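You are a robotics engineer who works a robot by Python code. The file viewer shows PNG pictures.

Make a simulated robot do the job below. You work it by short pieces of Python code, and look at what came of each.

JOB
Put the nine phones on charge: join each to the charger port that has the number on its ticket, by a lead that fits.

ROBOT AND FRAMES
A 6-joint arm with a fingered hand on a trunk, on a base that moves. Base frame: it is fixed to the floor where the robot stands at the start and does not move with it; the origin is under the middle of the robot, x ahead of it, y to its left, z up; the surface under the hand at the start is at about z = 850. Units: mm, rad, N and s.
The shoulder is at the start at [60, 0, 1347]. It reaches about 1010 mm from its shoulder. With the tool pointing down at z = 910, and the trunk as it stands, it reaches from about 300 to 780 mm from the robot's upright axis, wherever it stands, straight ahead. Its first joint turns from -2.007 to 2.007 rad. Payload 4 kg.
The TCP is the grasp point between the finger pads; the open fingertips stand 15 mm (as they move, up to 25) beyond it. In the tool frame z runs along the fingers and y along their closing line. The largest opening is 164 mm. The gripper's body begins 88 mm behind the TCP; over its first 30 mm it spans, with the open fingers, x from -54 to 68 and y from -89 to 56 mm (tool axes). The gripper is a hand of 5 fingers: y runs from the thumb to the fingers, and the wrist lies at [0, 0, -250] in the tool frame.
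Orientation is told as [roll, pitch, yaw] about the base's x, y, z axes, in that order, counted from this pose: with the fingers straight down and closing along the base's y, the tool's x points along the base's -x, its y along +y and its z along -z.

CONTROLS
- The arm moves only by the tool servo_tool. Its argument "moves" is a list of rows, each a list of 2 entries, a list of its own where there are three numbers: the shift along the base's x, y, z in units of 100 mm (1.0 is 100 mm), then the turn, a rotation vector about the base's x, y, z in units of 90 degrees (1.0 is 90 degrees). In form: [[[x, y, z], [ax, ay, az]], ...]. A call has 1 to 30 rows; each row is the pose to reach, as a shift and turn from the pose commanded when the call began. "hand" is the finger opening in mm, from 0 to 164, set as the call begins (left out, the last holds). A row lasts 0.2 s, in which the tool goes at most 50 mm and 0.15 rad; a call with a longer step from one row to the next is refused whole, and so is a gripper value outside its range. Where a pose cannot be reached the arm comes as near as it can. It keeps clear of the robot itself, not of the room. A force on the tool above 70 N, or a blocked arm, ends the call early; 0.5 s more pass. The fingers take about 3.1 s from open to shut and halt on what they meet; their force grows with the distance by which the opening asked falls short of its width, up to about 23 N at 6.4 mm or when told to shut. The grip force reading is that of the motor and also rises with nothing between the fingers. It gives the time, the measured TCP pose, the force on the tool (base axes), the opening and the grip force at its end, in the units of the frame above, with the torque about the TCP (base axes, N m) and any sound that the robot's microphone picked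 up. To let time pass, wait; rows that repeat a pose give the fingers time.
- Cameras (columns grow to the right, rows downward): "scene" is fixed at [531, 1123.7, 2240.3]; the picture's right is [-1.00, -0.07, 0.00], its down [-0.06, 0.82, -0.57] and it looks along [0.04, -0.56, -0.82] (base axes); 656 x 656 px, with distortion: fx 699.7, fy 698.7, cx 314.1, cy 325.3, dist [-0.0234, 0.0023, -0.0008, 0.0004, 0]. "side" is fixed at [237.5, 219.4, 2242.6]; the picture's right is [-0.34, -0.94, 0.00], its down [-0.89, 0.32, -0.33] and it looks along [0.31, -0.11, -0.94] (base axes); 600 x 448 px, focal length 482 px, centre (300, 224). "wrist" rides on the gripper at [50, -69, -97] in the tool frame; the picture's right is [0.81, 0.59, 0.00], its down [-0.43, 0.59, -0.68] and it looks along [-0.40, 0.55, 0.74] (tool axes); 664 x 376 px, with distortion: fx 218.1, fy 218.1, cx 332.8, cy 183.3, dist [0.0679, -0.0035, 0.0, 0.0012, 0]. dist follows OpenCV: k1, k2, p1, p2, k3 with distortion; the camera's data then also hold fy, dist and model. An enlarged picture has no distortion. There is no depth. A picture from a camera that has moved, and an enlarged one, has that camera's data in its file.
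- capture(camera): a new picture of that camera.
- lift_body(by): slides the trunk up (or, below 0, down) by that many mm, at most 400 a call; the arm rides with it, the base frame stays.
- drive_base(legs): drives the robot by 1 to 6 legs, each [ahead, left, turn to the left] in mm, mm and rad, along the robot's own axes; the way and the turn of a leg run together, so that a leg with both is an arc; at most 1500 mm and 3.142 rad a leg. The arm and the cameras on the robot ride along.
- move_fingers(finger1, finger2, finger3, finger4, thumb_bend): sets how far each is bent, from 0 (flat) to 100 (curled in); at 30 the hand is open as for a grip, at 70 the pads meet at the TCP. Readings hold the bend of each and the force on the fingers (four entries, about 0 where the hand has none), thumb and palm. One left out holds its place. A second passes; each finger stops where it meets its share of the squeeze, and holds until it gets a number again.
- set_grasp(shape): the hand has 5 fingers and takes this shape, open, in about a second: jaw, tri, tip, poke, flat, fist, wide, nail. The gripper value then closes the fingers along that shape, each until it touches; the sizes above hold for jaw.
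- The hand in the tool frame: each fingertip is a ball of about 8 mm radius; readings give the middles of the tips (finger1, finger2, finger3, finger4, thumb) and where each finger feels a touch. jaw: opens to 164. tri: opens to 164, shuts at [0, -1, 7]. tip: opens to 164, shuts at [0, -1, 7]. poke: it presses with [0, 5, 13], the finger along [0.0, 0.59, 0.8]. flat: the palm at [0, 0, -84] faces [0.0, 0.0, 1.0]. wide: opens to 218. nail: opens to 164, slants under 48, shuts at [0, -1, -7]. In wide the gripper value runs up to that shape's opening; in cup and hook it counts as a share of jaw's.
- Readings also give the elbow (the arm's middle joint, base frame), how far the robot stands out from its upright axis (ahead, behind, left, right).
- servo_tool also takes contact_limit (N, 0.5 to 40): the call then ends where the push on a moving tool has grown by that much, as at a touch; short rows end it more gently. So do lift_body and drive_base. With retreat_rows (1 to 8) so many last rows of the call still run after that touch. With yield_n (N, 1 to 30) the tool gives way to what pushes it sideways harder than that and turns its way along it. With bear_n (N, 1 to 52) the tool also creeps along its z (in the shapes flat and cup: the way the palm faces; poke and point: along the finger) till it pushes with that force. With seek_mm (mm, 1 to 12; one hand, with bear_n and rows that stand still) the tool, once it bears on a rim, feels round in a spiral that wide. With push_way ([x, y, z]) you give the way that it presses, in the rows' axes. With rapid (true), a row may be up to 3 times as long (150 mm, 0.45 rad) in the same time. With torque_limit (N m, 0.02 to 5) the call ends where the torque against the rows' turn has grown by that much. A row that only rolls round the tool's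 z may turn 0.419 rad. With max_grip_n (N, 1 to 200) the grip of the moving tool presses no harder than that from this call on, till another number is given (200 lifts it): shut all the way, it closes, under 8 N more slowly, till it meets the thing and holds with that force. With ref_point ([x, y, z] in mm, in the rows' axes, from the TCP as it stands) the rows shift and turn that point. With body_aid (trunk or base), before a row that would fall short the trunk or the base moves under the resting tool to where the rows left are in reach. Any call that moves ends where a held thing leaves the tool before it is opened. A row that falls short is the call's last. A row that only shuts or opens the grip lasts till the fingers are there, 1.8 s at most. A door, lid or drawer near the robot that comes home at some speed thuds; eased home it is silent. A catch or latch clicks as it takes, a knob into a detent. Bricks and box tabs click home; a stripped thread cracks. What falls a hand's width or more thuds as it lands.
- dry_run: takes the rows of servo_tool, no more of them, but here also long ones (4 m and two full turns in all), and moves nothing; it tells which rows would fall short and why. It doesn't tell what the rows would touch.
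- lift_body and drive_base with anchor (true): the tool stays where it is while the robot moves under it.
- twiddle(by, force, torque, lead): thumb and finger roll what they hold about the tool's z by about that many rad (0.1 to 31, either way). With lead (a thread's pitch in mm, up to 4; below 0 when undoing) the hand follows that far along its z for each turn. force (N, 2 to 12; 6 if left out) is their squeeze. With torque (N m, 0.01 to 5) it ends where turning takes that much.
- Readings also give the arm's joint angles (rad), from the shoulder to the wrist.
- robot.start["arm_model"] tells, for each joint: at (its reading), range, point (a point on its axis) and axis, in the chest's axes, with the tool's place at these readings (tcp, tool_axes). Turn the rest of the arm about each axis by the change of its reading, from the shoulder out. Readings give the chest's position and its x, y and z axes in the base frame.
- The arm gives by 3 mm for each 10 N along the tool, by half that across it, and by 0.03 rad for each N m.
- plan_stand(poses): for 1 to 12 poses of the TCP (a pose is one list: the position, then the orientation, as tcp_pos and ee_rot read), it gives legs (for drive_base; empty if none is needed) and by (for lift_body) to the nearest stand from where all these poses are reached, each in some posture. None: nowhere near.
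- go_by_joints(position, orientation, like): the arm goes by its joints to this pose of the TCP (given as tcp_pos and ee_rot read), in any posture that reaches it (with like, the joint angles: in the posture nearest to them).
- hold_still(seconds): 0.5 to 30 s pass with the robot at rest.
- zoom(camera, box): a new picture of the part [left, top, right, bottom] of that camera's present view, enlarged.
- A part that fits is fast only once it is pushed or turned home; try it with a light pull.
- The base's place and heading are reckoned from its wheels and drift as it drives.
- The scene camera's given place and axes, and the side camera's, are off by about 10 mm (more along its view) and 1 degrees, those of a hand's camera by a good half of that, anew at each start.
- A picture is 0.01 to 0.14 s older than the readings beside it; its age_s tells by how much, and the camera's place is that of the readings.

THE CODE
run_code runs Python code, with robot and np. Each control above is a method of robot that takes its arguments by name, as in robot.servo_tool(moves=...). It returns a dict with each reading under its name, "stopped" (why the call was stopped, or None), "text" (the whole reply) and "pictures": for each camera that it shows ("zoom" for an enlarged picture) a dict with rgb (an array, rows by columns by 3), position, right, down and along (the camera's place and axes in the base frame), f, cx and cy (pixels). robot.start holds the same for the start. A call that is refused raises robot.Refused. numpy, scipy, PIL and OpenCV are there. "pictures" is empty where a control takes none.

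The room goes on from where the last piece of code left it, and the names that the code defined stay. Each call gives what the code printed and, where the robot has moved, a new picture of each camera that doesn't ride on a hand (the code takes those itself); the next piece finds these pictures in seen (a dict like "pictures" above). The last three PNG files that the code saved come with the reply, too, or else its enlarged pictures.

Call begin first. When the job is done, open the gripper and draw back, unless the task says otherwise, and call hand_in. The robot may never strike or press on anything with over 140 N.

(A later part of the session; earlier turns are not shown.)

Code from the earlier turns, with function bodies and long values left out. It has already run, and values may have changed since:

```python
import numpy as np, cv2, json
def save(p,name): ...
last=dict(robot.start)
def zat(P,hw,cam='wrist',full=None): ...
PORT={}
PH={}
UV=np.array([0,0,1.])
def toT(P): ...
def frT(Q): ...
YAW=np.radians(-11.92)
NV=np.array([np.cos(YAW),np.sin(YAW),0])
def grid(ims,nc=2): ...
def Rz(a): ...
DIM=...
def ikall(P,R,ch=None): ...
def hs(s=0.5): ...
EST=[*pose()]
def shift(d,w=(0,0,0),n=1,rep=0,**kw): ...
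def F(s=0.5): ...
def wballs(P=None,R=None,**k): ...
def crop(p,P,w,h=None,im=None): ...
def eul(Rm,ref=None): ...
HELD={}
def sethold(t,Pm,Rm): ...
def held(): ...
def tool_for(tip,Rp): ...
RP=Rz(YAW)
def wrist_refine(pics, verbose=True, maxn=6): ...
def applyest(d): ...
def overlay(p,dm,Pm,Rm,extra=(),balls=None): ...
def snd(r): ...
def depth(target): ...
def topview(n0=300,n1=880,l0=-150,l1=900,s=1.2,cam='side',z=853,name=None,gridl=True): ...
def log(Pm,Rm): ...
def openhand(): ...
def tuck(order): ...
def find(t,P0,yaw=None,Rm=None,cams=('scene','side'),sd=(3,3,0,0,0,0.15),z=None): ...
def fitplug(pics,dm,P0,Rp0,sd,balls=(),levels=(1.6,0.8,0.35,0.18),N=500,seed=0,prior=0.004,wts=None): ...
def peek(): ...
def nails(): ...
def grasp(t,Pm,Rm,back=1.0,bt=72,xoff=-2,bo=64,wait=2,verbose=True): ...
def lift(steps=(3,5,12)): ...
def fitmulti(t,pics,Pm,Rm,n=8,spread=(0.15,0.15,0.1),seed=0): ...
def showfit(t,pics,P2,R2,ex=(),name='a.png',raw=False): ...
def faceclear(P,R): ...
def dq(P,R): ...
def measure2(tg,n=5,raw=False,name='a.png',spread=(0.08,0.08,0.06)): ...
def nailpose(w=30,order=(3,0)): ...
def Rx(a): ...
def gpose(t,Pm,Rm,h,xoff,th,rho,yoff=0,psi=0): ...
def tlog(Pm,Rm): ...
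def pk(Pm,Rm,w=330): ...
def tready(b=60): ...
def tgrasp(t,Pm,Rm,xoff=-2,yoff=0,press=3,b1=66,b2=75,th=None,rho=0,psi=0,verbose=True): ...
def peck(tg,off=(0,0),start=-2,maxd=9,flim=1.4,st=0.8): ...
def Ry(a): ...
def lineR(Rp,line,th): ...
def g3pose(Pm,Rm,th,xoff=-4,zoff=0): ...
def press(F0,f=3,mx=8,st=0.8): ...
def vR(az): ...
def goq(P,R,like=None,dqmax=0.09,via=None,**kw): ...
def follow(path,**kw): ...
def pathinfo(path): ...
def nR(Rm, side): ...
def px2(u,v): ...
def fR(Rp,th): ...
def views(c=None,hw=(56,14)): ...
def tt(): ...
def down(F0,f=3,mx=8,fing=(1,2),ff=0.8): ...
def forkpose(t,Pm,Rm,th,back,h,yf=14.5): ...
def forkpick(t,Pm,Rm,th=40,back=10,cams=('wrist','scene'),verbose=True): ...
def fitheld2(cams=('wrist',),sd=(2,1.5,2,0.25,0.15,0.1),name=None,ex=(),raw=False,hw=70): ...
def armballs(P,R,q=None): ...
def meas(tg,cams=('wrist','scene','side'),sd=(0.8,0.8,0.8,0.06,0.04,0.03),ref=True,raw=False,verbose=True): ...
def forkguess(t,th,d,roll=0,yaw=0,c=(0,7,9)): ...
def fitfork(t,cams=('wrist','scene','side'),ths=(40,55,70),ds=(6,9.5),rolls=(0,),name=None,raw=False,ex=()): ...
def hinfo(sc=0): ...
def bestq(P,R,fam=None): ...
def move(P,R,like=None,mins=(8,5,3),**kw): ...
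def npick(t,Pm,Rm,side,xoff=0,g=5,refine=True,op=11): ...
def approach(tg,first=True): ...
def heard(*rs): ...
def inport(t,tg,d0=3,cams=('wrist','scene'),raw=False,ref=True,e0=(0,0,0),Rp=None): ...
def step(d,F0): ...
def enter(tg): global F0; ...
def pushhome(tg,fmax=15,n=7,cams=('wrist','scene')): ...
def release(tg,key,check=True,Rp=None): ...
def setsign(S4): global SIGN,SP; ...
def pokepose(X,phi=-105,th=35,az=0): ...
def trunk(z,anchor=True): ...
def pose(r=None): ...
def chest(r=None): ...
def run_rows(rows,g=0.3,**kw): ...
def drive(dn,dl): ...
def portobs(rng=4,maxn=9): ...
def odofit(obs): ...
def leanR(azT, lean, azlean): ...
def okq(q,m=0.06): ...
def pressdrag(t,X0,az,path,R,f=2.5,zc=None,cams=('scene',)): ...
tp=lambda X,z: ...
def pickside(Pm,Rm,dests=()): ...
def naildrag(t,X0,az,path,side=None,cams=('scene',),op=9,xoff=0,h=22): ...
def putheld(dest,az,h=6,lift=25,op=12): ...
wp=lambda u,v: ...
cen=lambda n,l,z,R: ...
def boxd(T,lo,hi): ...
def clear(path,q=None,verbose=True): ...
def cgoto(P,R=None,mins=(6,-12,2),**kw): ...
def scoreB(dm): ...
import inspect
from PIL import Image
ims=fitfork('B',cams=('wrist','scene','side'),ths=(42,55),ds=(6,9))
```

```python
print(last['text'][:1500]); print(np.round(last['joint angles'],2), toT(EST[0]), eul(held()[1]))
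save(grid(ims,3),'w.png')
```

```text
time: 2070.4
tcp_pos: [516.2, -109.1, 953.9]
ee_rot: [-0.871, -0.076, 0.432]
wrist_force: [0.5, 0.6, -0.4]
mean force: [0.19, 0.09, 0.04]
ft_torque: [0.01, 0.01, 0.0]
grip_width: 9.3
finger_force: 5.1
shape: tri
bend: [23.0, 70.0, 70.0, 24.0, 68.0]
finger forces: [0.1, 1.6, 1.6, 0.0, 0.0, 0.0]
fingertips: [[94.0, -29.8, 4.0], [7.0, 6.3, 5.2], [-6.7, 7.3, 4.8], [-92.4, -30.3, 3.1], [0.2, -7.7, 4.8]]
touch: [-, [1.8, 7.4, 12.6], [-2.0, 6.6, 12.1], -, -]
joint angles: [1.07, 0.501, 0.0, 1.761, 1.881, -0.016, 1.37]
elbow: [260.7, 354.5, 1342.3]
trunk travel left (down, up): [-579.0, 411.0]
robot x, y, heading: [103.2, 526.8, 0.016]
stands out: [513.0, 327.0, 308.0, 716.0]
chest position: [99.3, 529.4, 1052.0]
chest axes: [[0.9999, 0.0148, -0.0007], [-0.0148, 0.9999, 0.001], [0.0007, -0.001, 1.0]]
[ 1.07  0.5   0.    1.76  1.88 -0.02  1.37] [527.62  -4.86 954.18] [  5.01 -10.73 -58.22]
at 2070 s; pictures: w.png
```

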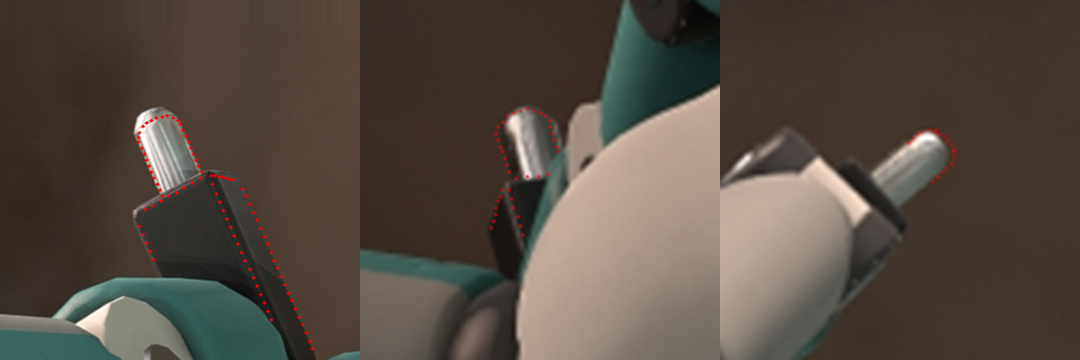

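```python
r=move(frT([540,30,945]),fR(RP,42),like=np.array([1.27,0.6,0,1.57,1.04,0.81,1.4]),dqmax=0.05);hs(0.8);tt()
print(np.round(last['joint angles'],2), toT(EST[0]), eul(held()[1]))
ims=fitfork('B',cams=('wrist','scene','side'),ths=(36,45),ds=(6,9))
save(grid(ims,3),'w.png')
```

```text
[[94.0, -29.8, 4.0], [7.0, 6.3, 5.2], [-6.7, 7.3, 4.8], [-92.4, -30.3, 3.1], [0.2, -7.7, 4.8]] [23.0, 70.0, 70.0, 24.0, 68.0] [0.1, 1.5, 1.2, 0.0, 0.0, 0.0] 
   touch [None, [1.5, 8.0, 11.7], [-2.4, 7.2, 11.2], None, None]
[1.23 0.65 0.   1.46 0.9  0.81 1.56] [540.61  29.89 944.75] [ 0.17 -3.1  -4.17]
[0.42, 0.42, 0.4, 0.4]
held [ 1.5 -8.9 21.2] rear [-0.   2.2 16.9] theta 21.2 rel rpy [-8.   0.  -7.3] world [ -5.1 -20.7  -7.9] 0.42
at 2075 s; pictures: scene, side, w.png
```

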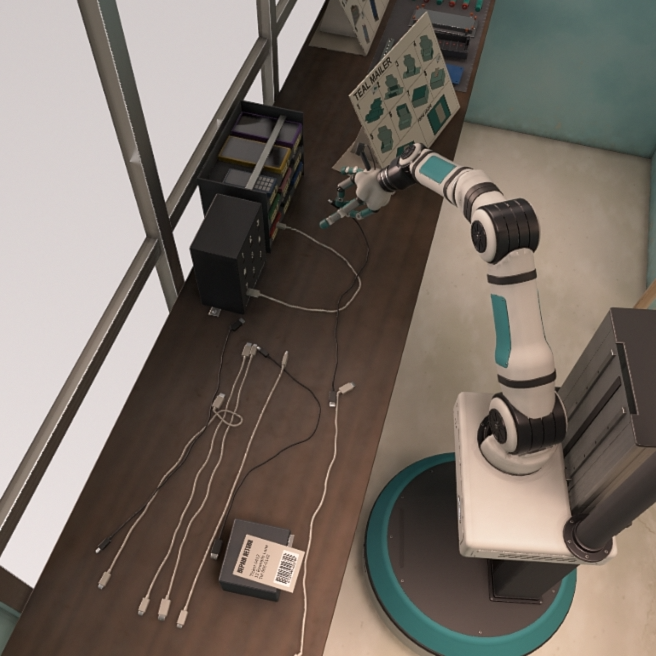

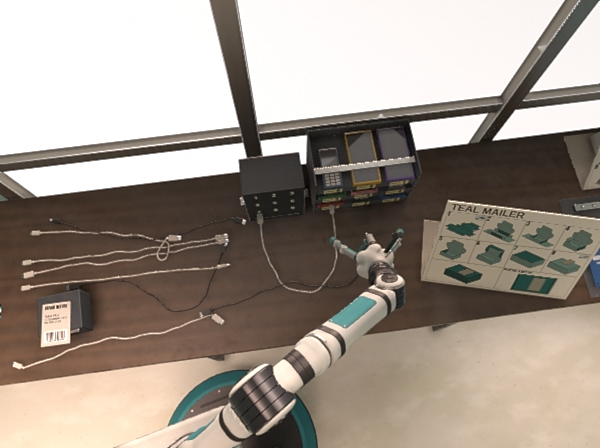

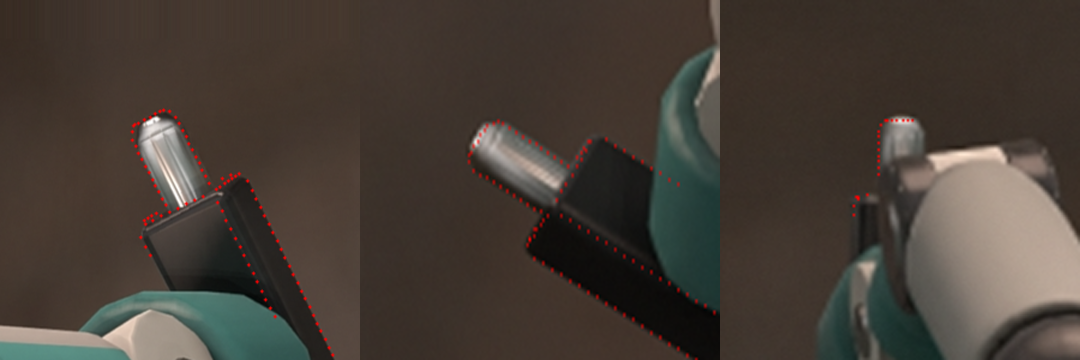

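```python
Pm,Rm=held();c=Pm+Rm[:,0]*8
pics=[zat(c,{'wrist':56,'scene':24,'side':24}[k],k) for k in ('wrist','scene','side')]
save(grid([cv2.resize(crop(p,c,370 if p['cam']=='wrist' else 220),(480,480),interpolation=cv2.INTER_CUBIC) for p in pics],3),'w.png')
z=zat(PH[2],24,'scene');z2=zat(PH[2],56,'wrist')
save(grid([cv2.resize(crop(z,PH[2],300),(480,480)),cv2.resize(crop(z2,PH[2],300),(480,480))],2),'w2.png')
```

```text
at 2075 s; pictures: w.png, w2.png
```

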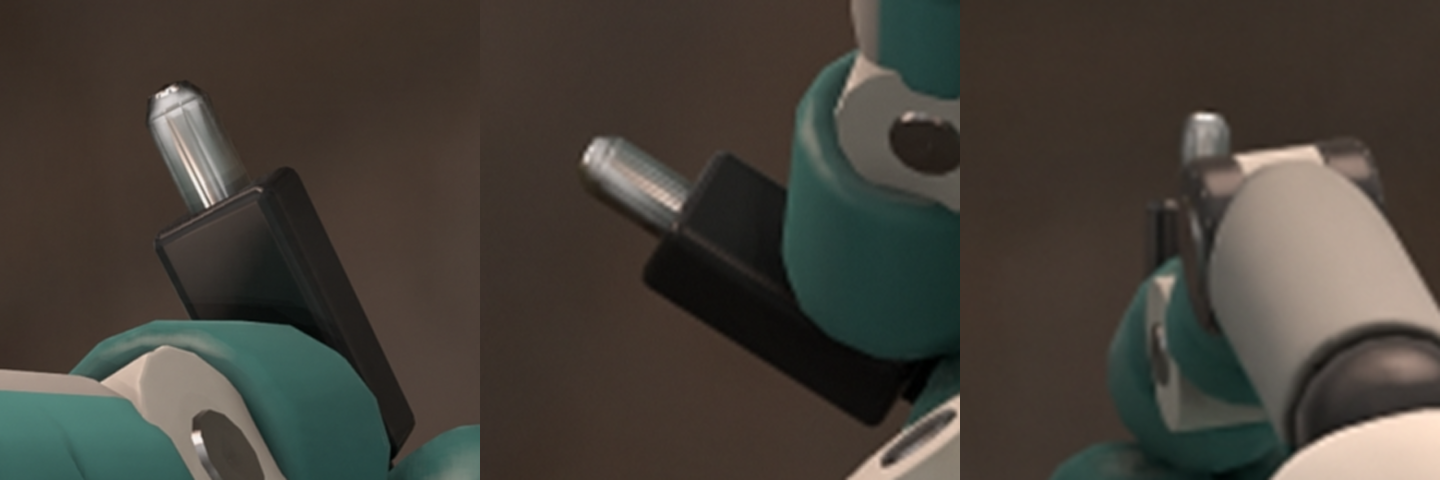

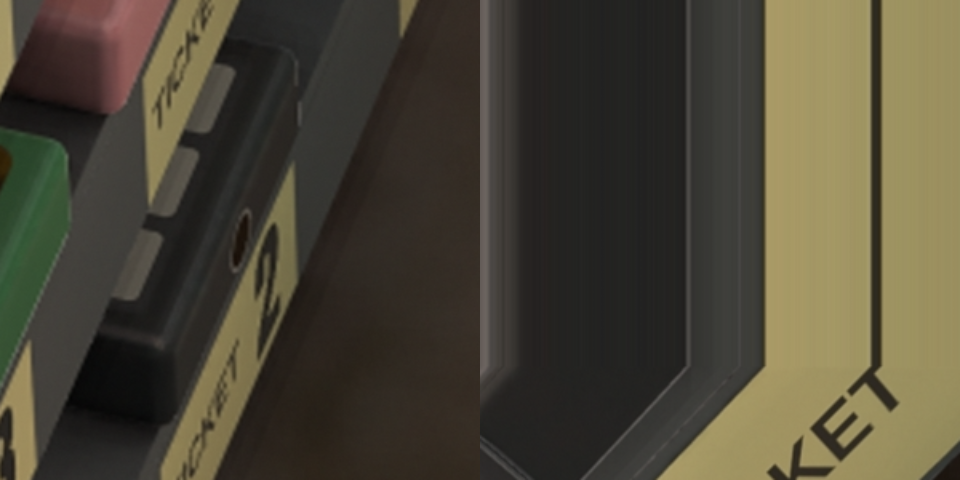

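```python
applyest(wrist_refine(None,True))
Pm,Rm=held();c=Pm+Rm[:,0]*8
pics=[zat(c,{'wrist':56,'scene':24,'side':24}[k],k) for k in ('wrist','scene','side')];bl=wballs()[:-2]
res=[]
for th in (22,30,38):
    p,r=forkguess('B',th,8,-5,-6)
    P2,R2,sc,mu=fitplug(pics,DIM['B'],EST[0]+EST[1]@p,EST[1]@r,(1.5,1.5,1.8,0.2,0.1,0.08),balls=bl,levels=(1.0,0.5,0.25,0.18),N=200,prior=0.001);res.append((sc,P2,R2));print(th,round(sc,3),toT(P2),eul(R2))
sc,P2,R2=max(res,key=lambda x:x[0])
dm=dict(DIM['B'])
def sB(dm,P,R):
    # keep the front face fixed
    return fitplug(pics,dm,P,R,(0.4,0.4,0.4,0.04,0.03,0.03),balls=bl,levels=(0.3,0.18),N=150,prior=0.0005)
for it in range(2):
  for k,vs in (('W',(9,9.5,10,10.5,11)),('H',(8,8.5,9,9.5,10)),('L',(22,23,24,25,26)),('l',(8,8.5,9,9.5,10)),('w',(4.4,4.8,5.1,5.5)),('c',(0.8,1.1,1.4))):
    o=[]
    for v in vs:
        d=dict(dm);d[k]=v
        if k=='w': d['h']=v
        P=P2+R2[:,0]*(dm['L']-d['L'])/2
        a=sB(d,P,R2);o.append((a[2],d,a[0],a[1]))
    print(k,[round(x[0],3) for x in o]);_,dm,P2,R2=max(o,key=lambda x:x[0])
print(dm,toT(P2),eul(R2))
save(grid([cv2.resize(crop(p,c,370 if p['cam']=='wrist' else 220,im=overlay(p,dm,P2,R2,balls=bl)),(480,480),interpolation=cv2.INTER_CUBIC) for p in pics],3),'w.png')
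```

```text
ports [('p', 3), ('c', 6), ('c', 9), ('c', 5), ('c', 8), ('c', 4)] corr [ 0.83  0.24 -0.55] [ 3.  -0.9 -2.9] res [ 0.   0.   0.  -0.1 -0.1 -0.   0.   0.   0.  -0.  -0.   0. ]
22 0.449 [561.67  28.3  935.05] [ -3.05 -20.63  -8.19]
30 0.451 [561.65  28.31 935.09] [ -3.59 -20.41  -8.18]
38 0.447 [561.64  28.32 935.04] [ -2.31 -20.2   -8.43]
W [0.416, 0.44, 0.459, 0.455, 0.426]
H [0.424, 0.444, 0.46, 0.469, 0.448]
L [0.439, 0.442, 0.469, 0.472, 0.471]
l [0.456, 0.432, 0.471, 0.465, 0.446]
w [0.494, 0.483, 0.475, 0.455]
c [0.497, 0.504, 0.511]
W [0.46, 0.497, 0.511, 0.491, 0.479]
H [0.469, 0.496, 0.504, 0.511, 0.497]
L [0.474, 0.477, 0.507, 0.511, 0.511]
l [0.455, 0.474, 0.511, 0.506, 0.496]
w [0.512, 0.514, 0.489, 0.486]
c [0.486, 0.492, 0.514]
{'L': 25, 'W': 10, 'H': 9.5, 'l': 9, 'w': 4.8, 'h': 4.8, 'c': 1.4} [561.23  28.37 934.77] [ -4.81 -22.28  -8.83]
at 2075 s; pictures: w.png
```

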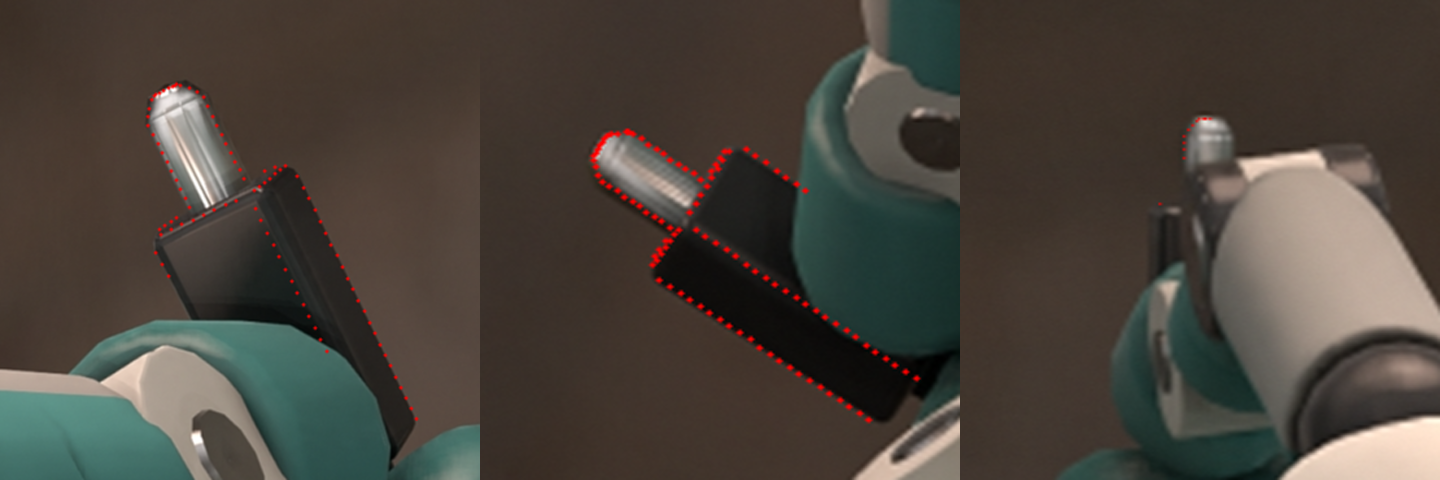

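```python
DIM['B']={'L':26,'W':10,'H':9.5,'l':9,'w':5.0,'h':5.0,'c':1.4}
sethold('B',P2-R2[:,0]*0.5,R2)
cgoto(frT([615,-25,900]),fR(RP,46),step=15)
cgoto(frT([595,14,880]),fR(RP,46),step=15);hs();tt()
P,R=forkpose('B',frT([618,14,855]),RP,46,10,13);print(toT(P));cgoto(P,R,step=6,g=0.2);F0=F();down(F0,mx=8);tt()
ims=fitfork('B',cams=('wrist','scene','side'),ths=(25,36,45),ds=(6,9))
save(grid(ims,3),'w.png')
```

```text
[[94.0, -29.8, 4.0], [6.7, 6.5, 4.9], [-6.7, 7.3, 4.8], [-92.4, -30.3, 3.1], [0.2, -7.7, 4.8]] [23.0, 70.0, 70.0, 24.0, 68.0] [0.1, 1.8, 1.7, 0.1, 0.1, 0.1] 
   touch [None, [2.6, 7.7, 12.6], [-2.5, 7.3, 10.8], None, None]
[600.4   14.   877.95]
[[94.0, -29.8, 4.0], [6.7, 6.5, 4.9], [-6.7, 7.3, 4.8], [-92.4, -30.3, 3.1], [0.2, -7.7, 4.8]] [23.0, 70.0, 70.0, 24.0, 68.0] [0.0, 2.0, 1.8, 0.0, 0.0, 0.0] 
   touch [None, [2.3, 7.7, 11.8], [-1.7, 6.8, 12.6], None, None]
[0.36, 0.35, 0.31, 0.29, 0.25, 0.24]
held [ 4.1 -6.3 22.3] rear [ 0.4  4.4 15.8] theta 31.2 rel rpy [ -3.3  -0.  -16.2] world [  0.9 -14.1 -16.9] 0.39
at 2088 s; pictures: scene, side, w.png
```

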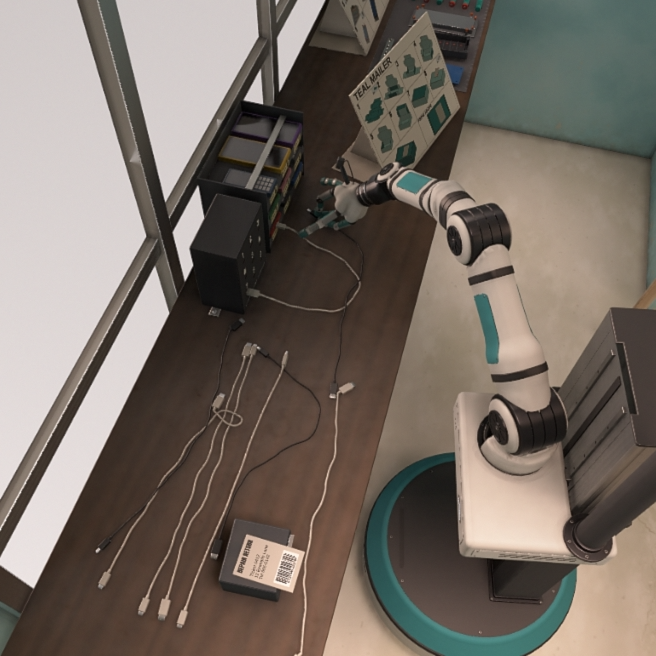

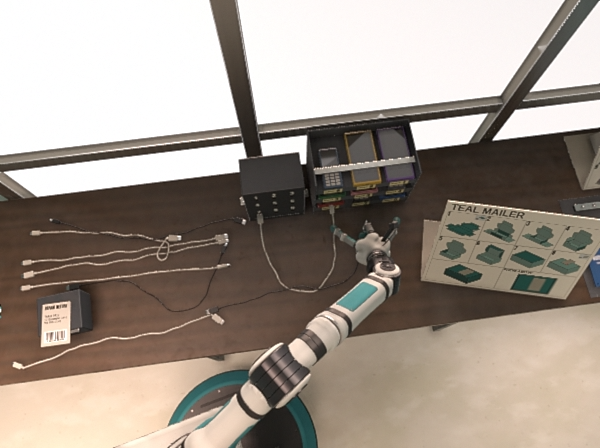

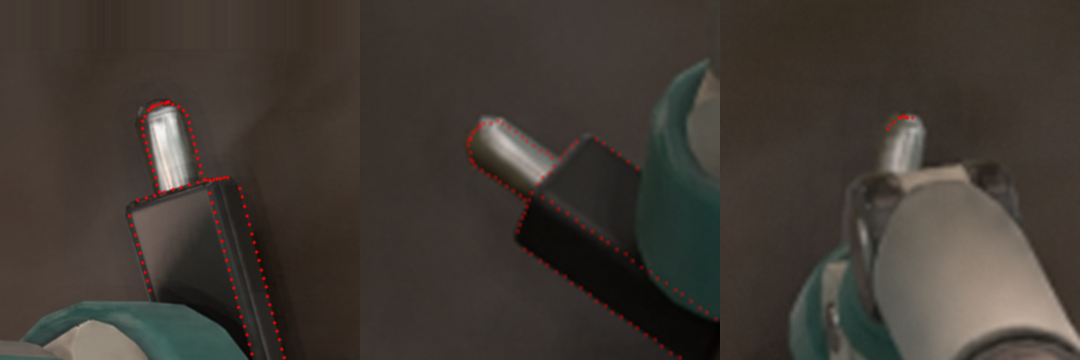

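```python
print(toT(EST[0]))
shift([0,0,3],rep=1)
cgoto(EST[0]+frT([-60,10,0]),step=12);hs();tt()
ims=fitfork('B',cams=('wrist','scene'),ths=(25,36,45),ds=(6,9))
save(grid(ims,2),'w.png');topview(330,760,-150,560,s=1.3,cam='scene',name='w2.png')
```

```text
[601.21  14.05 871.62]
[[94.0, -29.8, 4.0], [6.7, 6.5, 4.9], [-6.7, 7.3, 4.8], [-92.4, -30.3, 3.1], [0.2, -7.7, 4.8]] [23.0, 70.0, 70.0, 24.0, 68.0] [0.0, 1.9, 1.8, 0.0, 0.0, 0.0] 
   touch [None, [2.2, 7.5, 13.1], [-1.6, 7.0, 11.0], None, None]
[0.36, 0.34, 0.32, 0.31, 0.29, 0.2]
held [ 4.  -6.1 21.1] rear [ 0.7  4.8 14.9] theta 29.4 rel rpy [ -4.7  -0.  -14.8] world [ -0.4 -15.9 -15.6] 0.4
at 2091 s; pictures: scene, side, w.png, w2.png
```

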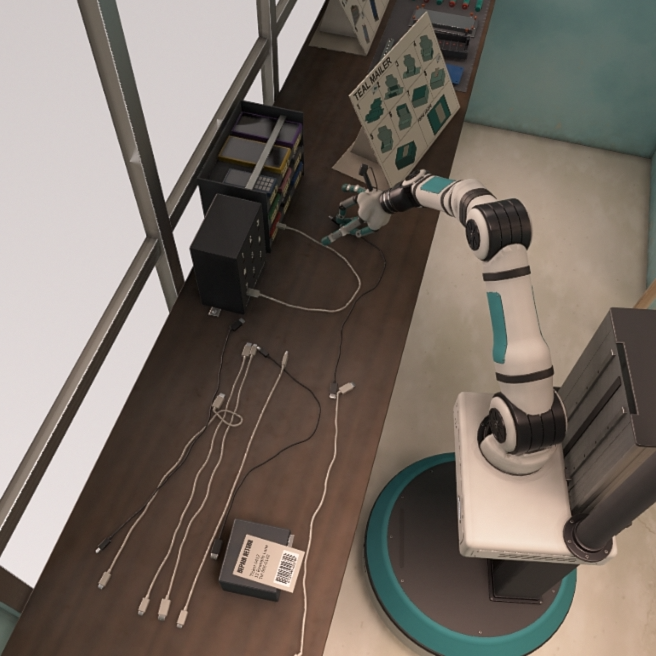

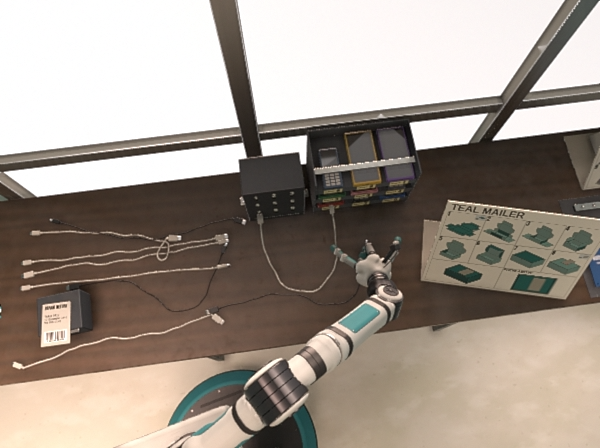

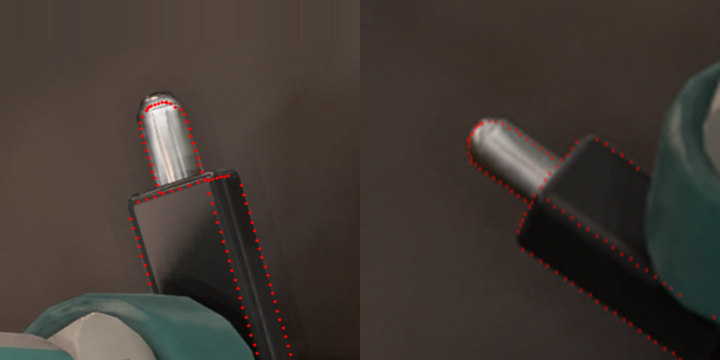

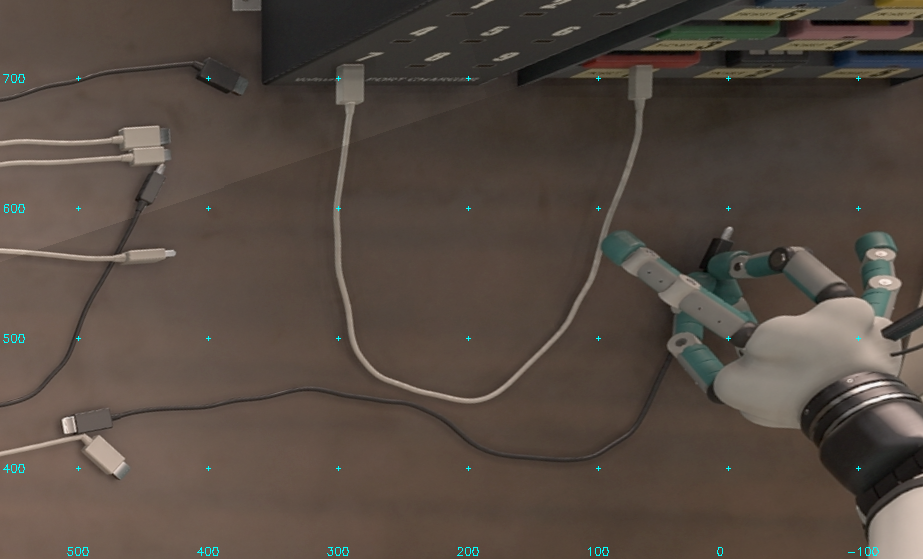

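```python
cgoto(frT([520,-5,876]),fR(RP@Rz(np.radians(14)),46),step=8);hs()
F0=F();down(F0,f=2,mx=10,ff=9);print(toT(EST[0]),F()-F0);tt()
Pm,Rm=held()
shift([0,0,0],rep=2,hand=19);shift([0,0,14],n=2,rep=1);hs();HELD.clear()
Pm,Rm,ims=find('B',Pm,yaw=YAW,cams=('wrist','scene'),sd=(4,4,0,0,0,0.2))
save(grid(ims,2),'w.png');topview(330,760,-150,560,s=1.3,cam='scene',name='w2.png')
```

```text
[520.15  -5.09 867.71] [-0.6  -0.3   2.04]
[[94.0, -29.8, 4.0], [6.7, 6.5, 4.9], [-5.9, 6.4, 5.0], [-92.4, -30.3, 3.1], [0.2, -7.7, 4.8]] [23.0, 70.0, 71.0, 24.0, 68.0] [0.1, 1.8, 1.1, 0.1, 0.0, 0.0] 
   touch [None, [2.0, 8.0, 11.3], [-2.4, 3.6, 10.7], None, None]
find B [534.46  -4.63 854.75] [  0.    0.  -13.3] 0.25
at 2108 s; pictures: scene, side, w.png, w2.png
```

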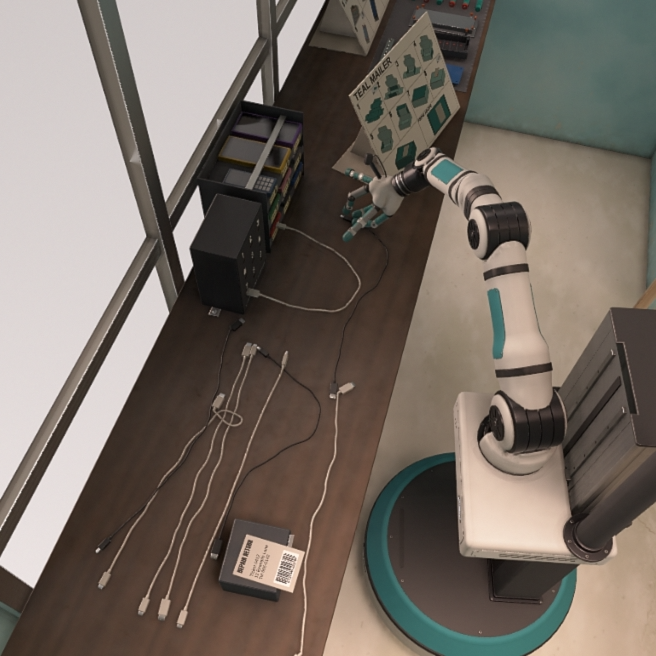

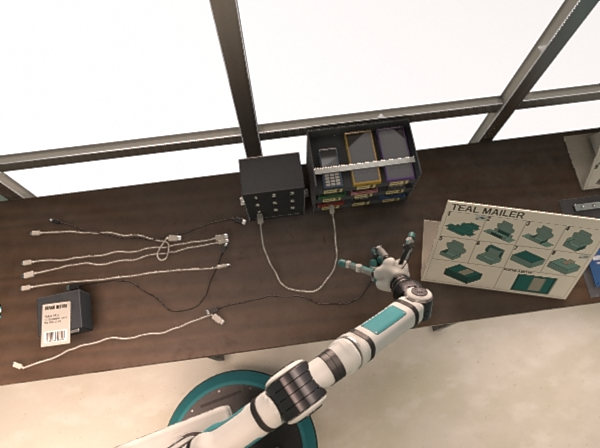

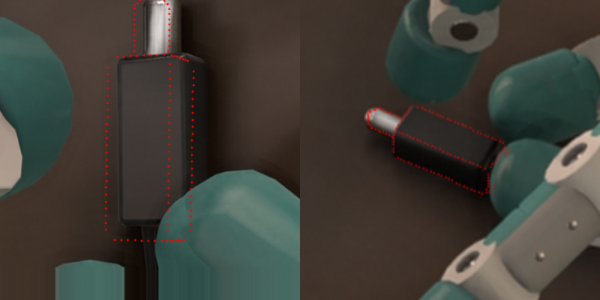

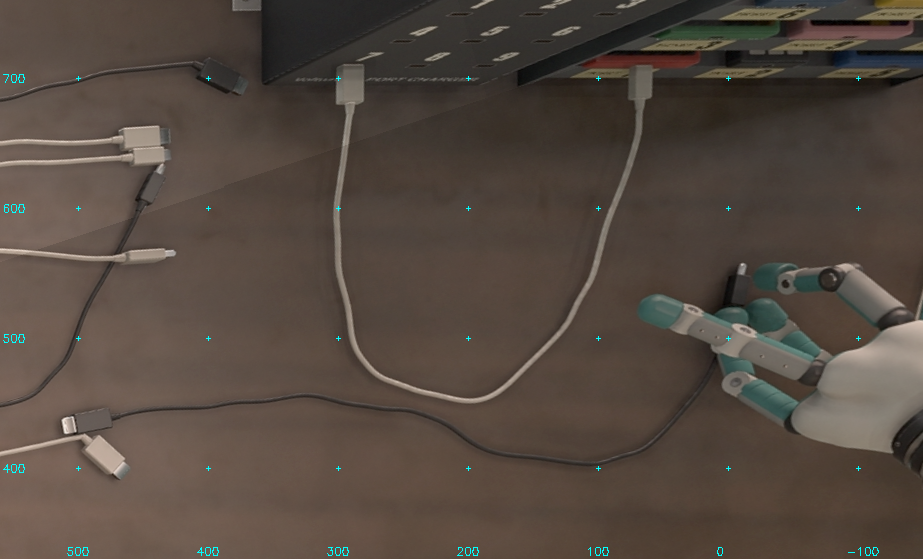

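```python
DIM['B'].update(L=24,H=9.5)
Pm,Rm=forkpick('B',Pm,Rm,th=42,cams=('wrist',))
shift([0,0,15],n=3,rep=1);hs();tt()
cgoto(frT([560,14,905]),fR(RP,44),step=8,astep=0.04);hs();tt()
applyest(wrist_refine(None,True))
ims=fitfork('B',cams=('wrist','scene','side'),ths=(33,45),ds=(6,9))
save(grid(ims,3),'w.png')
```

```text
find B [535.59  -6.71 854.75] [  0.    0.  -13.7] 0.32
b [66.0, 66.0, 65.0] f [1.2, 1.1, 0.1] tips [[-21.1, -9.5, 4.7], [-21.2, 9.8, 3.5], [0.8, 0.7, 25.0]] touch [[-25.0, -9.2, -5.1], [-23.3, 11.1, -4.7], None] F [-0.   0.2  1.8]
b [67.0, 67.0, 67.0] f [1.4, 1.7, 0.0] tips [[-20.7, -8.2, 4.2], [-20.5, 10.6, 4.2], [0.4, 0.4, 21.3]] touch [[-22.5, -9.0, -4.9], [-23.1, 9.7, -6.0], None] F [1.  0.7 3.4]
b [70.0, 70.0, 68.0] f [2.0, 1.4, 0.0] tips [[-18.2, -6.6, 4.7], [-17.9, 7.7, 4.1], [-6.1, 1.1, 16.0]] touch [[-17.9, -4.9, -2.9], [-18.2, 6.9, -3.3], None] F [0.4 0.1 1.4]
b [71.0, 71.0, 68.0] f [2.4, 2.4, 0.0] tips [[-16.6, -6.8, 5.2], [-16.0, 7.8, 4.1], [-6.2, 0.2, 13.5]] touch [[-15.3, -4.2, -0.7], [-15.1, 5.7, -0.3], None] F [-0.3  0.   2.8]
[[93.5, -30.4, 3.5], [7.5, 5.9, 4.9], [-7.2, 5.5, 4.7], [-102.1, -33.0, -0.7], [0.2, -8.3, 4.4]] [23.0, 70.0, 70.0, 15.0, 68.0] [0.0, 0.7, 0.4, 0.0, 0.1, 0.0] 
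   touch [None, [1.8, 4.9, 8.8], [-1.4, 3.4, 7.1], None, None]
[[93.5, -30.4, 3.5], [7.5, 5.9, 4.9], [-7.2, 5.5, 4.7], [-102.1, -33.0, -0.7], [0.2, -8.3, 4.4]] [23.0, 70.0, 70.0, 15.0, 68.0] [0.0, 0.7, 0.4, 0.0, 0.0, 0.0] 
   touch [None, [1.3, 4.9, 9.0], [-1.8, 5.0, 8.7], None, None]
ports [('c', 9), ('c', 8)] corr [-0.06  0.16 -0.03] [ 0.9 -0.1 -1.4] res [ 0.   0.1 -0.  -0.1]
[0.31, 0.23, 0.2, 0.16]
held [ 0.2 -3.9 28.6] rear [-0.2  3.1 18.9] theta 54.3 rel rpy [-2.1  0.  -2.1] world [-2.4 10.3 -2.2] 0.35
at 2132 s; pictures: scene, side, w.png
```

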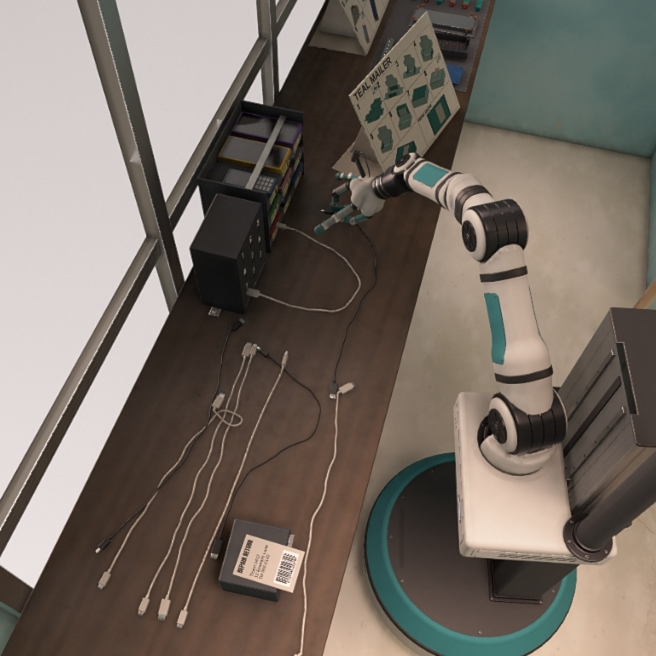

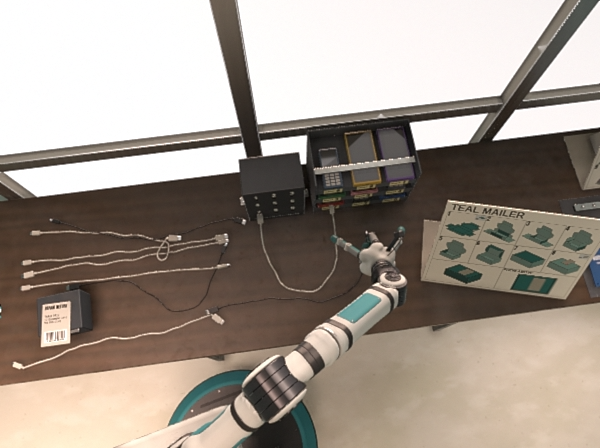

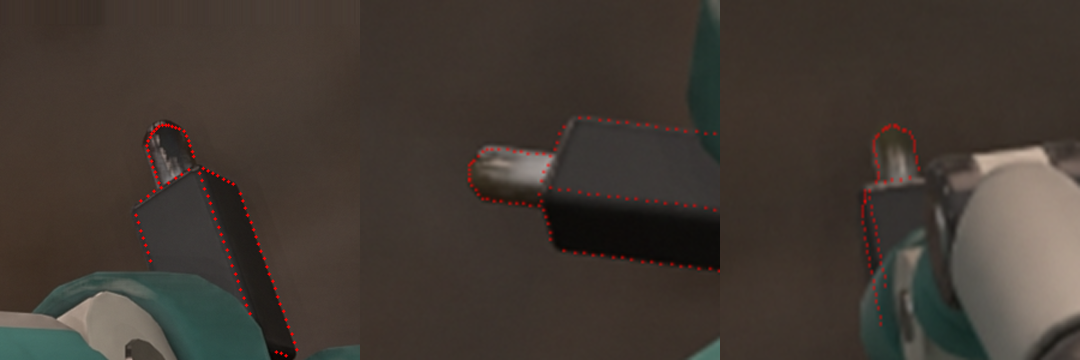

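```python
tg=PH[2]
P,R=tool_for(tg-18*NV+2*UV,RP);cgoto(P,R,step=8,astep=0.04);hs(0.8)
ims=meas(tg,sd=(1.2,1,1.5,0.12,0.1,0.06));hinfo();tt()
ims2=approach(tg,first=False);hinfo();tt()
save(grid(ims+ims2,3),'w.png')
```

```text
ports [('p', 2), ('p', 9), ('p', 3), ('c', 9), ('c', 6), ('c', 8)] corr [-0.14 -0.1  -0.18] [ 0.3 -1.3 -1. ] res [ 0.  -0.  -0.   0.1  0.  -0.   0.  -0.1 -0.1  0.   0.   0. ]
tip [-17.52  -0.77   1.65] rpy [-3.2  0.  -0.9] sc 0.34 held [ 0.6 -4.  28.4]
held [ 0.6 -4.  28.4] rear [-0.   3.  18.7] theta 54.4 rel rpy [-5.4  0.  -3. ] world [-3.2  0.  -0.9] 0
[[93.5, -30.4, 3.5], [7.5, 5.9, 4.9], [-7.2, 5.5, 4.7], [-102.1, -33.0, -0.7], [0.2, -8.3, 4.4]] [23.0, 70.0, 70.0, 15.0, 68.0] [0.0, 0.8, 0.2, 0.1, 0.0, 0.0] 
   touch [None, [1.8, 5.4, 8.8], [-2.1, 3.8, 8.3], None, None]
tip [-3.05 -0.99 -1.03] rpy [-2.4  1.4 -0.3] sc 0.39 held [ 0.8 -4.  28. ]
tip [-1.6  -0.44  2.44] rpy [-3.5  0.4 -0.1] sc 0.37 held [ 0.7 -4.1 27.4]
tip [-2.86  0.83 -0.59] rpy [1.2 0.8 0.9] sc 0.41 held [ 0.7 -4.1 27.7]
held [ 0.7 -4.1 27.7] rear [ 0.2  2.6 17.8] theta 55.6 rel rpy [-7.5  0.  -2.4] world [1.1 0.8 1. ] 0
[[93.5, -30.4, 3.5], [7.5, 5.9, 4.9], [-7.2, 5.5, 4.7], [-102.1, -33.0, -0.7], [0.2, -8.3, 4.4]] [23.0, 70.0, 70.0, 15.0, 68.0] [0.1, 0.8, 0.4, 0.0, 0.1, 0.0] 
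   touch [None, [1.8, 5.2, 9.2], [-2.4, 3.9, 8.8], None, None]
at 2140 s; pictures: scene, side, w.png
```

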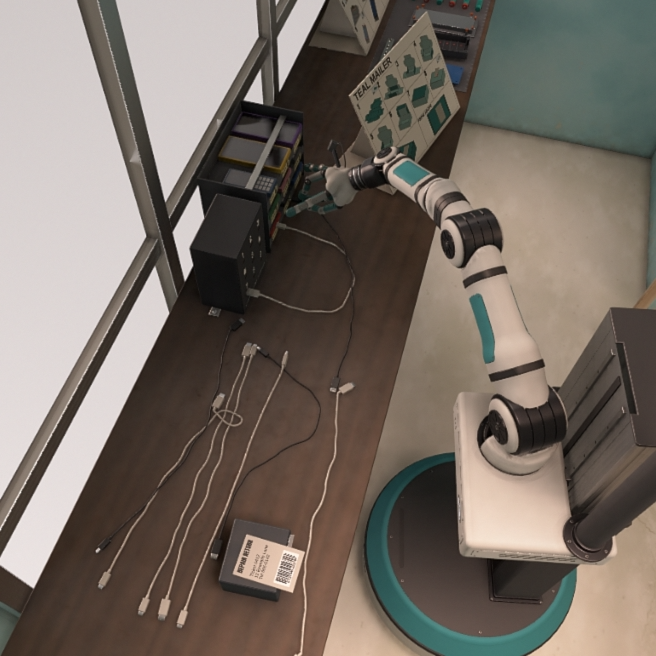

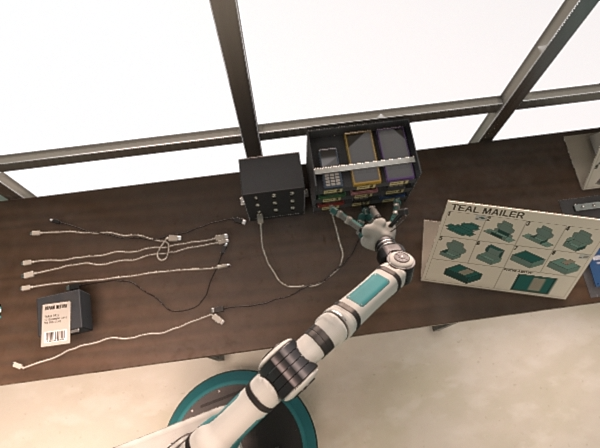

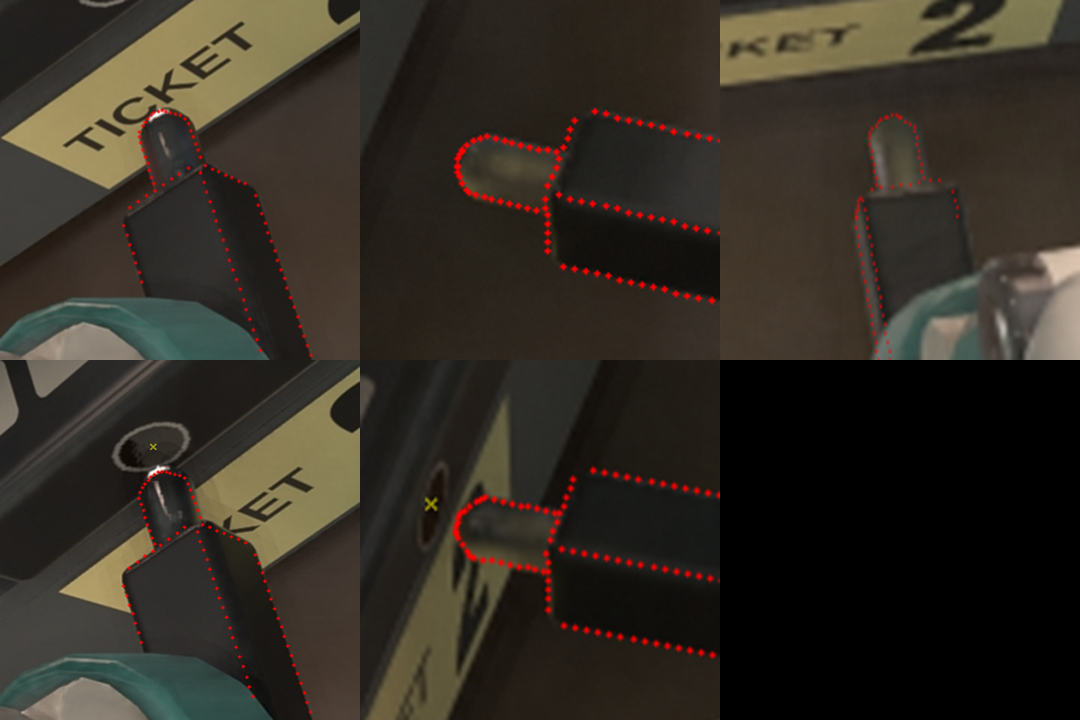

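```python
hs(0.5);ims=meas(tg,cams=('wrist','scene'),verbose=False);d=depth(tg)
if np.abs(d[1:]).max()>1.0:
    shift(frT([0,-d[1]*0.7,-d[2]*0.7]),rep=1,g=0.0);hs(0.5);ims=meas(tg,cams=('wrist','scene'),verbose=False)
ims2=enter(tg);tt()
save(grid(ims+ims2,2),'w.png')
```

```text
tip [-1.81 -0.06  0.07] rpy [1.  0.7 0.7] sc 0.38 held [ 0.8 -4.2 27.7]
[2.2 0.  0. ] F [-0.   0.2 -0.1] [0.0, 0.8, 0.4, 0.0, 0.0] [] 
[1.5 0.  0. ] F [-1.3  0.3 -0.4] [0.0, 1.2, 0.5, 0.0, 0.0] [] 
[1.5 0.  0. ] F [-2.8 -0.1 -0.3] [0.0, 1.1, 0.8, 0.0, 0.0] [] 
  in port: tip [ 1.7 -0.1  0.1] rpy [ 0.8 -1.8  0.5] 0.4 rear [-0.3  3.4 17.2]
[[93.5, -30.4, 3.5], [6.8, 6.9, 5.0], [-6.7, 7.1, 5.4], [-102.1, -33.0, -0.7], [-0.2, -7.1, 4.7]] [23.0, 70.0, 70.0, 15.0, 68.0] [0.0, 1.1, 0.8, 0.0, 0.0, 0.1] 
   touch [None, [1.2, 7.1, 10.3], [-2.6, 7.3, 10.3], None, None]
at 2148 s; pictures: scene, side, w.png
```

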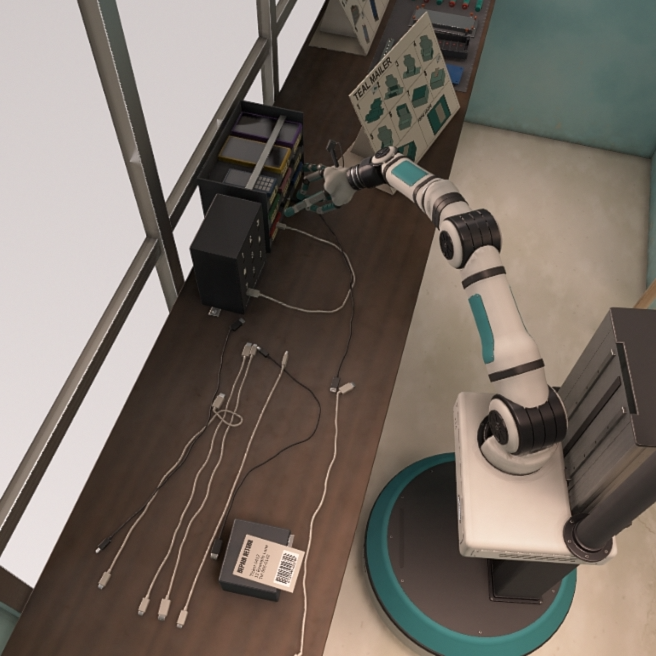

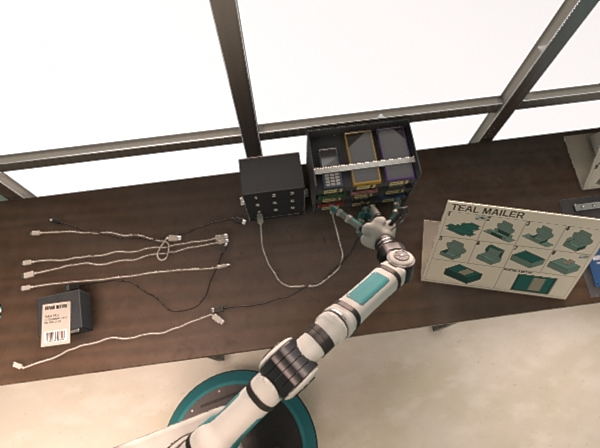

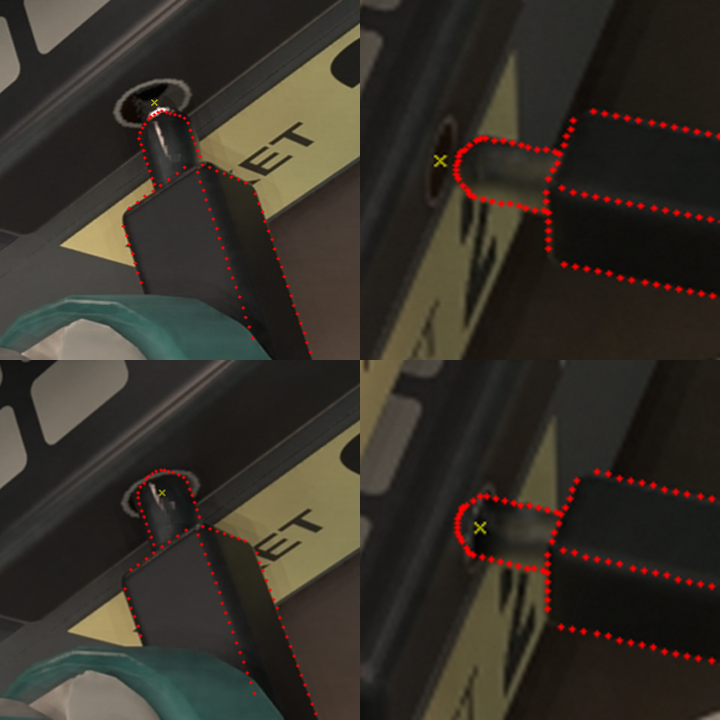

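```python
ok,ims=pushhome(tg);print(ok);tt()
save(grid(ims,2),'w.png')
```

```text
[1.5 0.1 0.8] F [-3.8  0.1 -0.3] [0.0, 1.1, 1.0, 0.1, 0.0] [] 
[1.5 0.1 0.8] F [-5.  0.  0.] [0.0, 1.8, 1.4, 0.0, 0.0] [] 
  in port: tip [2.4 0.2 0.4] rpy [0.6 0.8 1.5] 0.38 rear [-0.3  4.7 16.8]
[1.5 0.4 0.1] F [-4.2  0.1 -0.4] [0.1, 2.8, 2.7, 0.0, 0.0] [] 
[1.5 0.4 0.1] F [-3.1  0.2 -0.6] [0.0, 4.3, 2.5, 0.0, 0.0] [] 
  in port: tip [ 3.2 -0.2 -0.3] rpy [ 1.1 -0.2 -3.8] 0.34 rear [-0.7  7.6 14.5]
[ 1.5 -1.   0.4] F [-5.4  0.4 -0.4] [0.0, 3.3, 5.6, 0.1, 0.1] [] 
[ 1.5 -1.   0.4] F [-8.5  0.8 -0. ] [0.0, 3.1, 8.6, 0.1, 0.0] [] 
  in port: tip [4.1 0.1 0.9] rpy [ 1.1 -3.6  1.6] 0.37 rear [-0.6 10.  15.3]
[1.5 0.4 1.3] F [-9.9  0.4 -0.1] [0.1, 3.8, 8.8, 0.0, 0.0] [] 
[1.5 0.4 1.3] F [-10.4  -0.   -0.3] [0.0, 5.4, 8.0, 0.0, 0.1] [] 
  in port: tip [4.6 0.4 0.6] rpy [0.6 1.9 2.6] 0.37 rear [-0.5 10.6 15. ]
[ 1.5  0.7 -0.2] F [-11.7  -0.7   0.2] [0.0, 7.8, 7.0, 0.1, 0.0] [] 
[ 1.5  0.7 -0.2] F [-8.7 -0.9 -0.2] [0.0, 7.3, 4.4, 0.1, 0.0] ['heard: snap'] 
  in port: tip [10.1  0.2 -0.3] rpy [-0.2  2.8 -1.1] 0.4 rear [-0.8  9.2 17.6]
True
[[93.5, -30.4, 3.5], [6.3, 9.4, 6.0], [-7.8, 7.5, 6.4], [-102.1, -33.0, -0.7], [-0.2, -7.1, 4.7]] [23.0, 69.0, 69.0, 15.0, 68.0] [0.0, 7.3, 4.4, 0.1, 0.0, 0.0] 
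   touch [None, [4.9, 9.0, 15.0], [-3.3, 9.7, 13.1], None, None]
at 2166 s; pictures: scene, side, w.png
```

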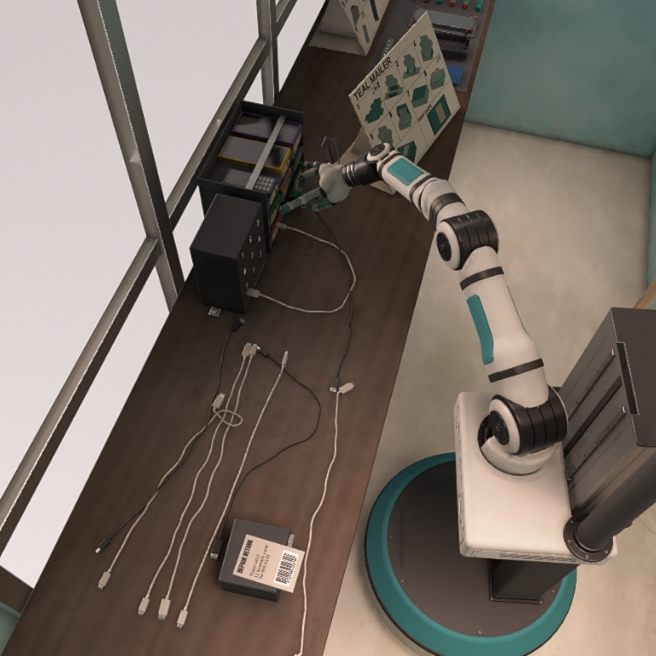

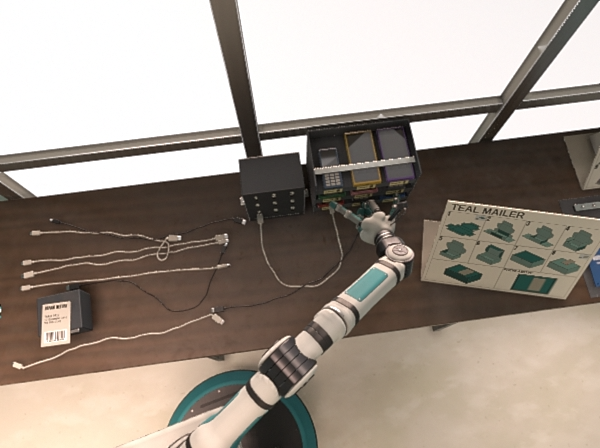

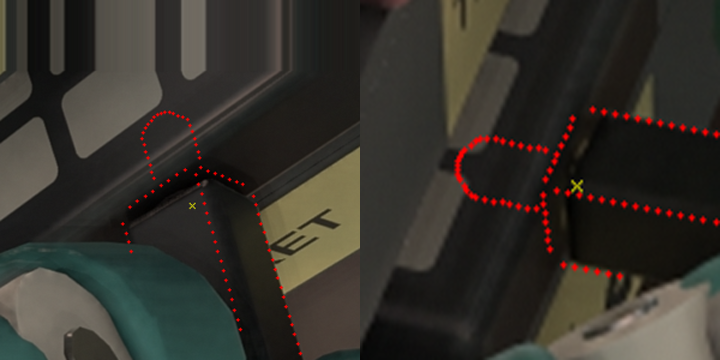

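```python
ims=release(tg,('p',2))
cgoto(frT([590,14,960]),fR(RP,48),step=20);hs()
z=zat(PH[2]-12*NV,24,'scene');z2=zat(PH[2]-12*NV,24,'side');z3=zat(PH[2]-12*NV,56)
save(grid(ims+[cv2.resize(crop(z,PH[2]-12*NV,300),(360,360)),cv2.resize(crop(z2,PH[2]-12*NV,200),(360,360))],2),'w.png')
topview(300,800,-50,1150,s=1.0,cam='scene',name='w2.png')
```

```text
in port: tip [ 8.4 -0.  -0.1] rpy [ 1.7 -2.4 -2.7] 0.45 rear [ 2.8 18.3 41.3]
[]
at 2172 s; pictures: scene, side, w.png, w2.png
```

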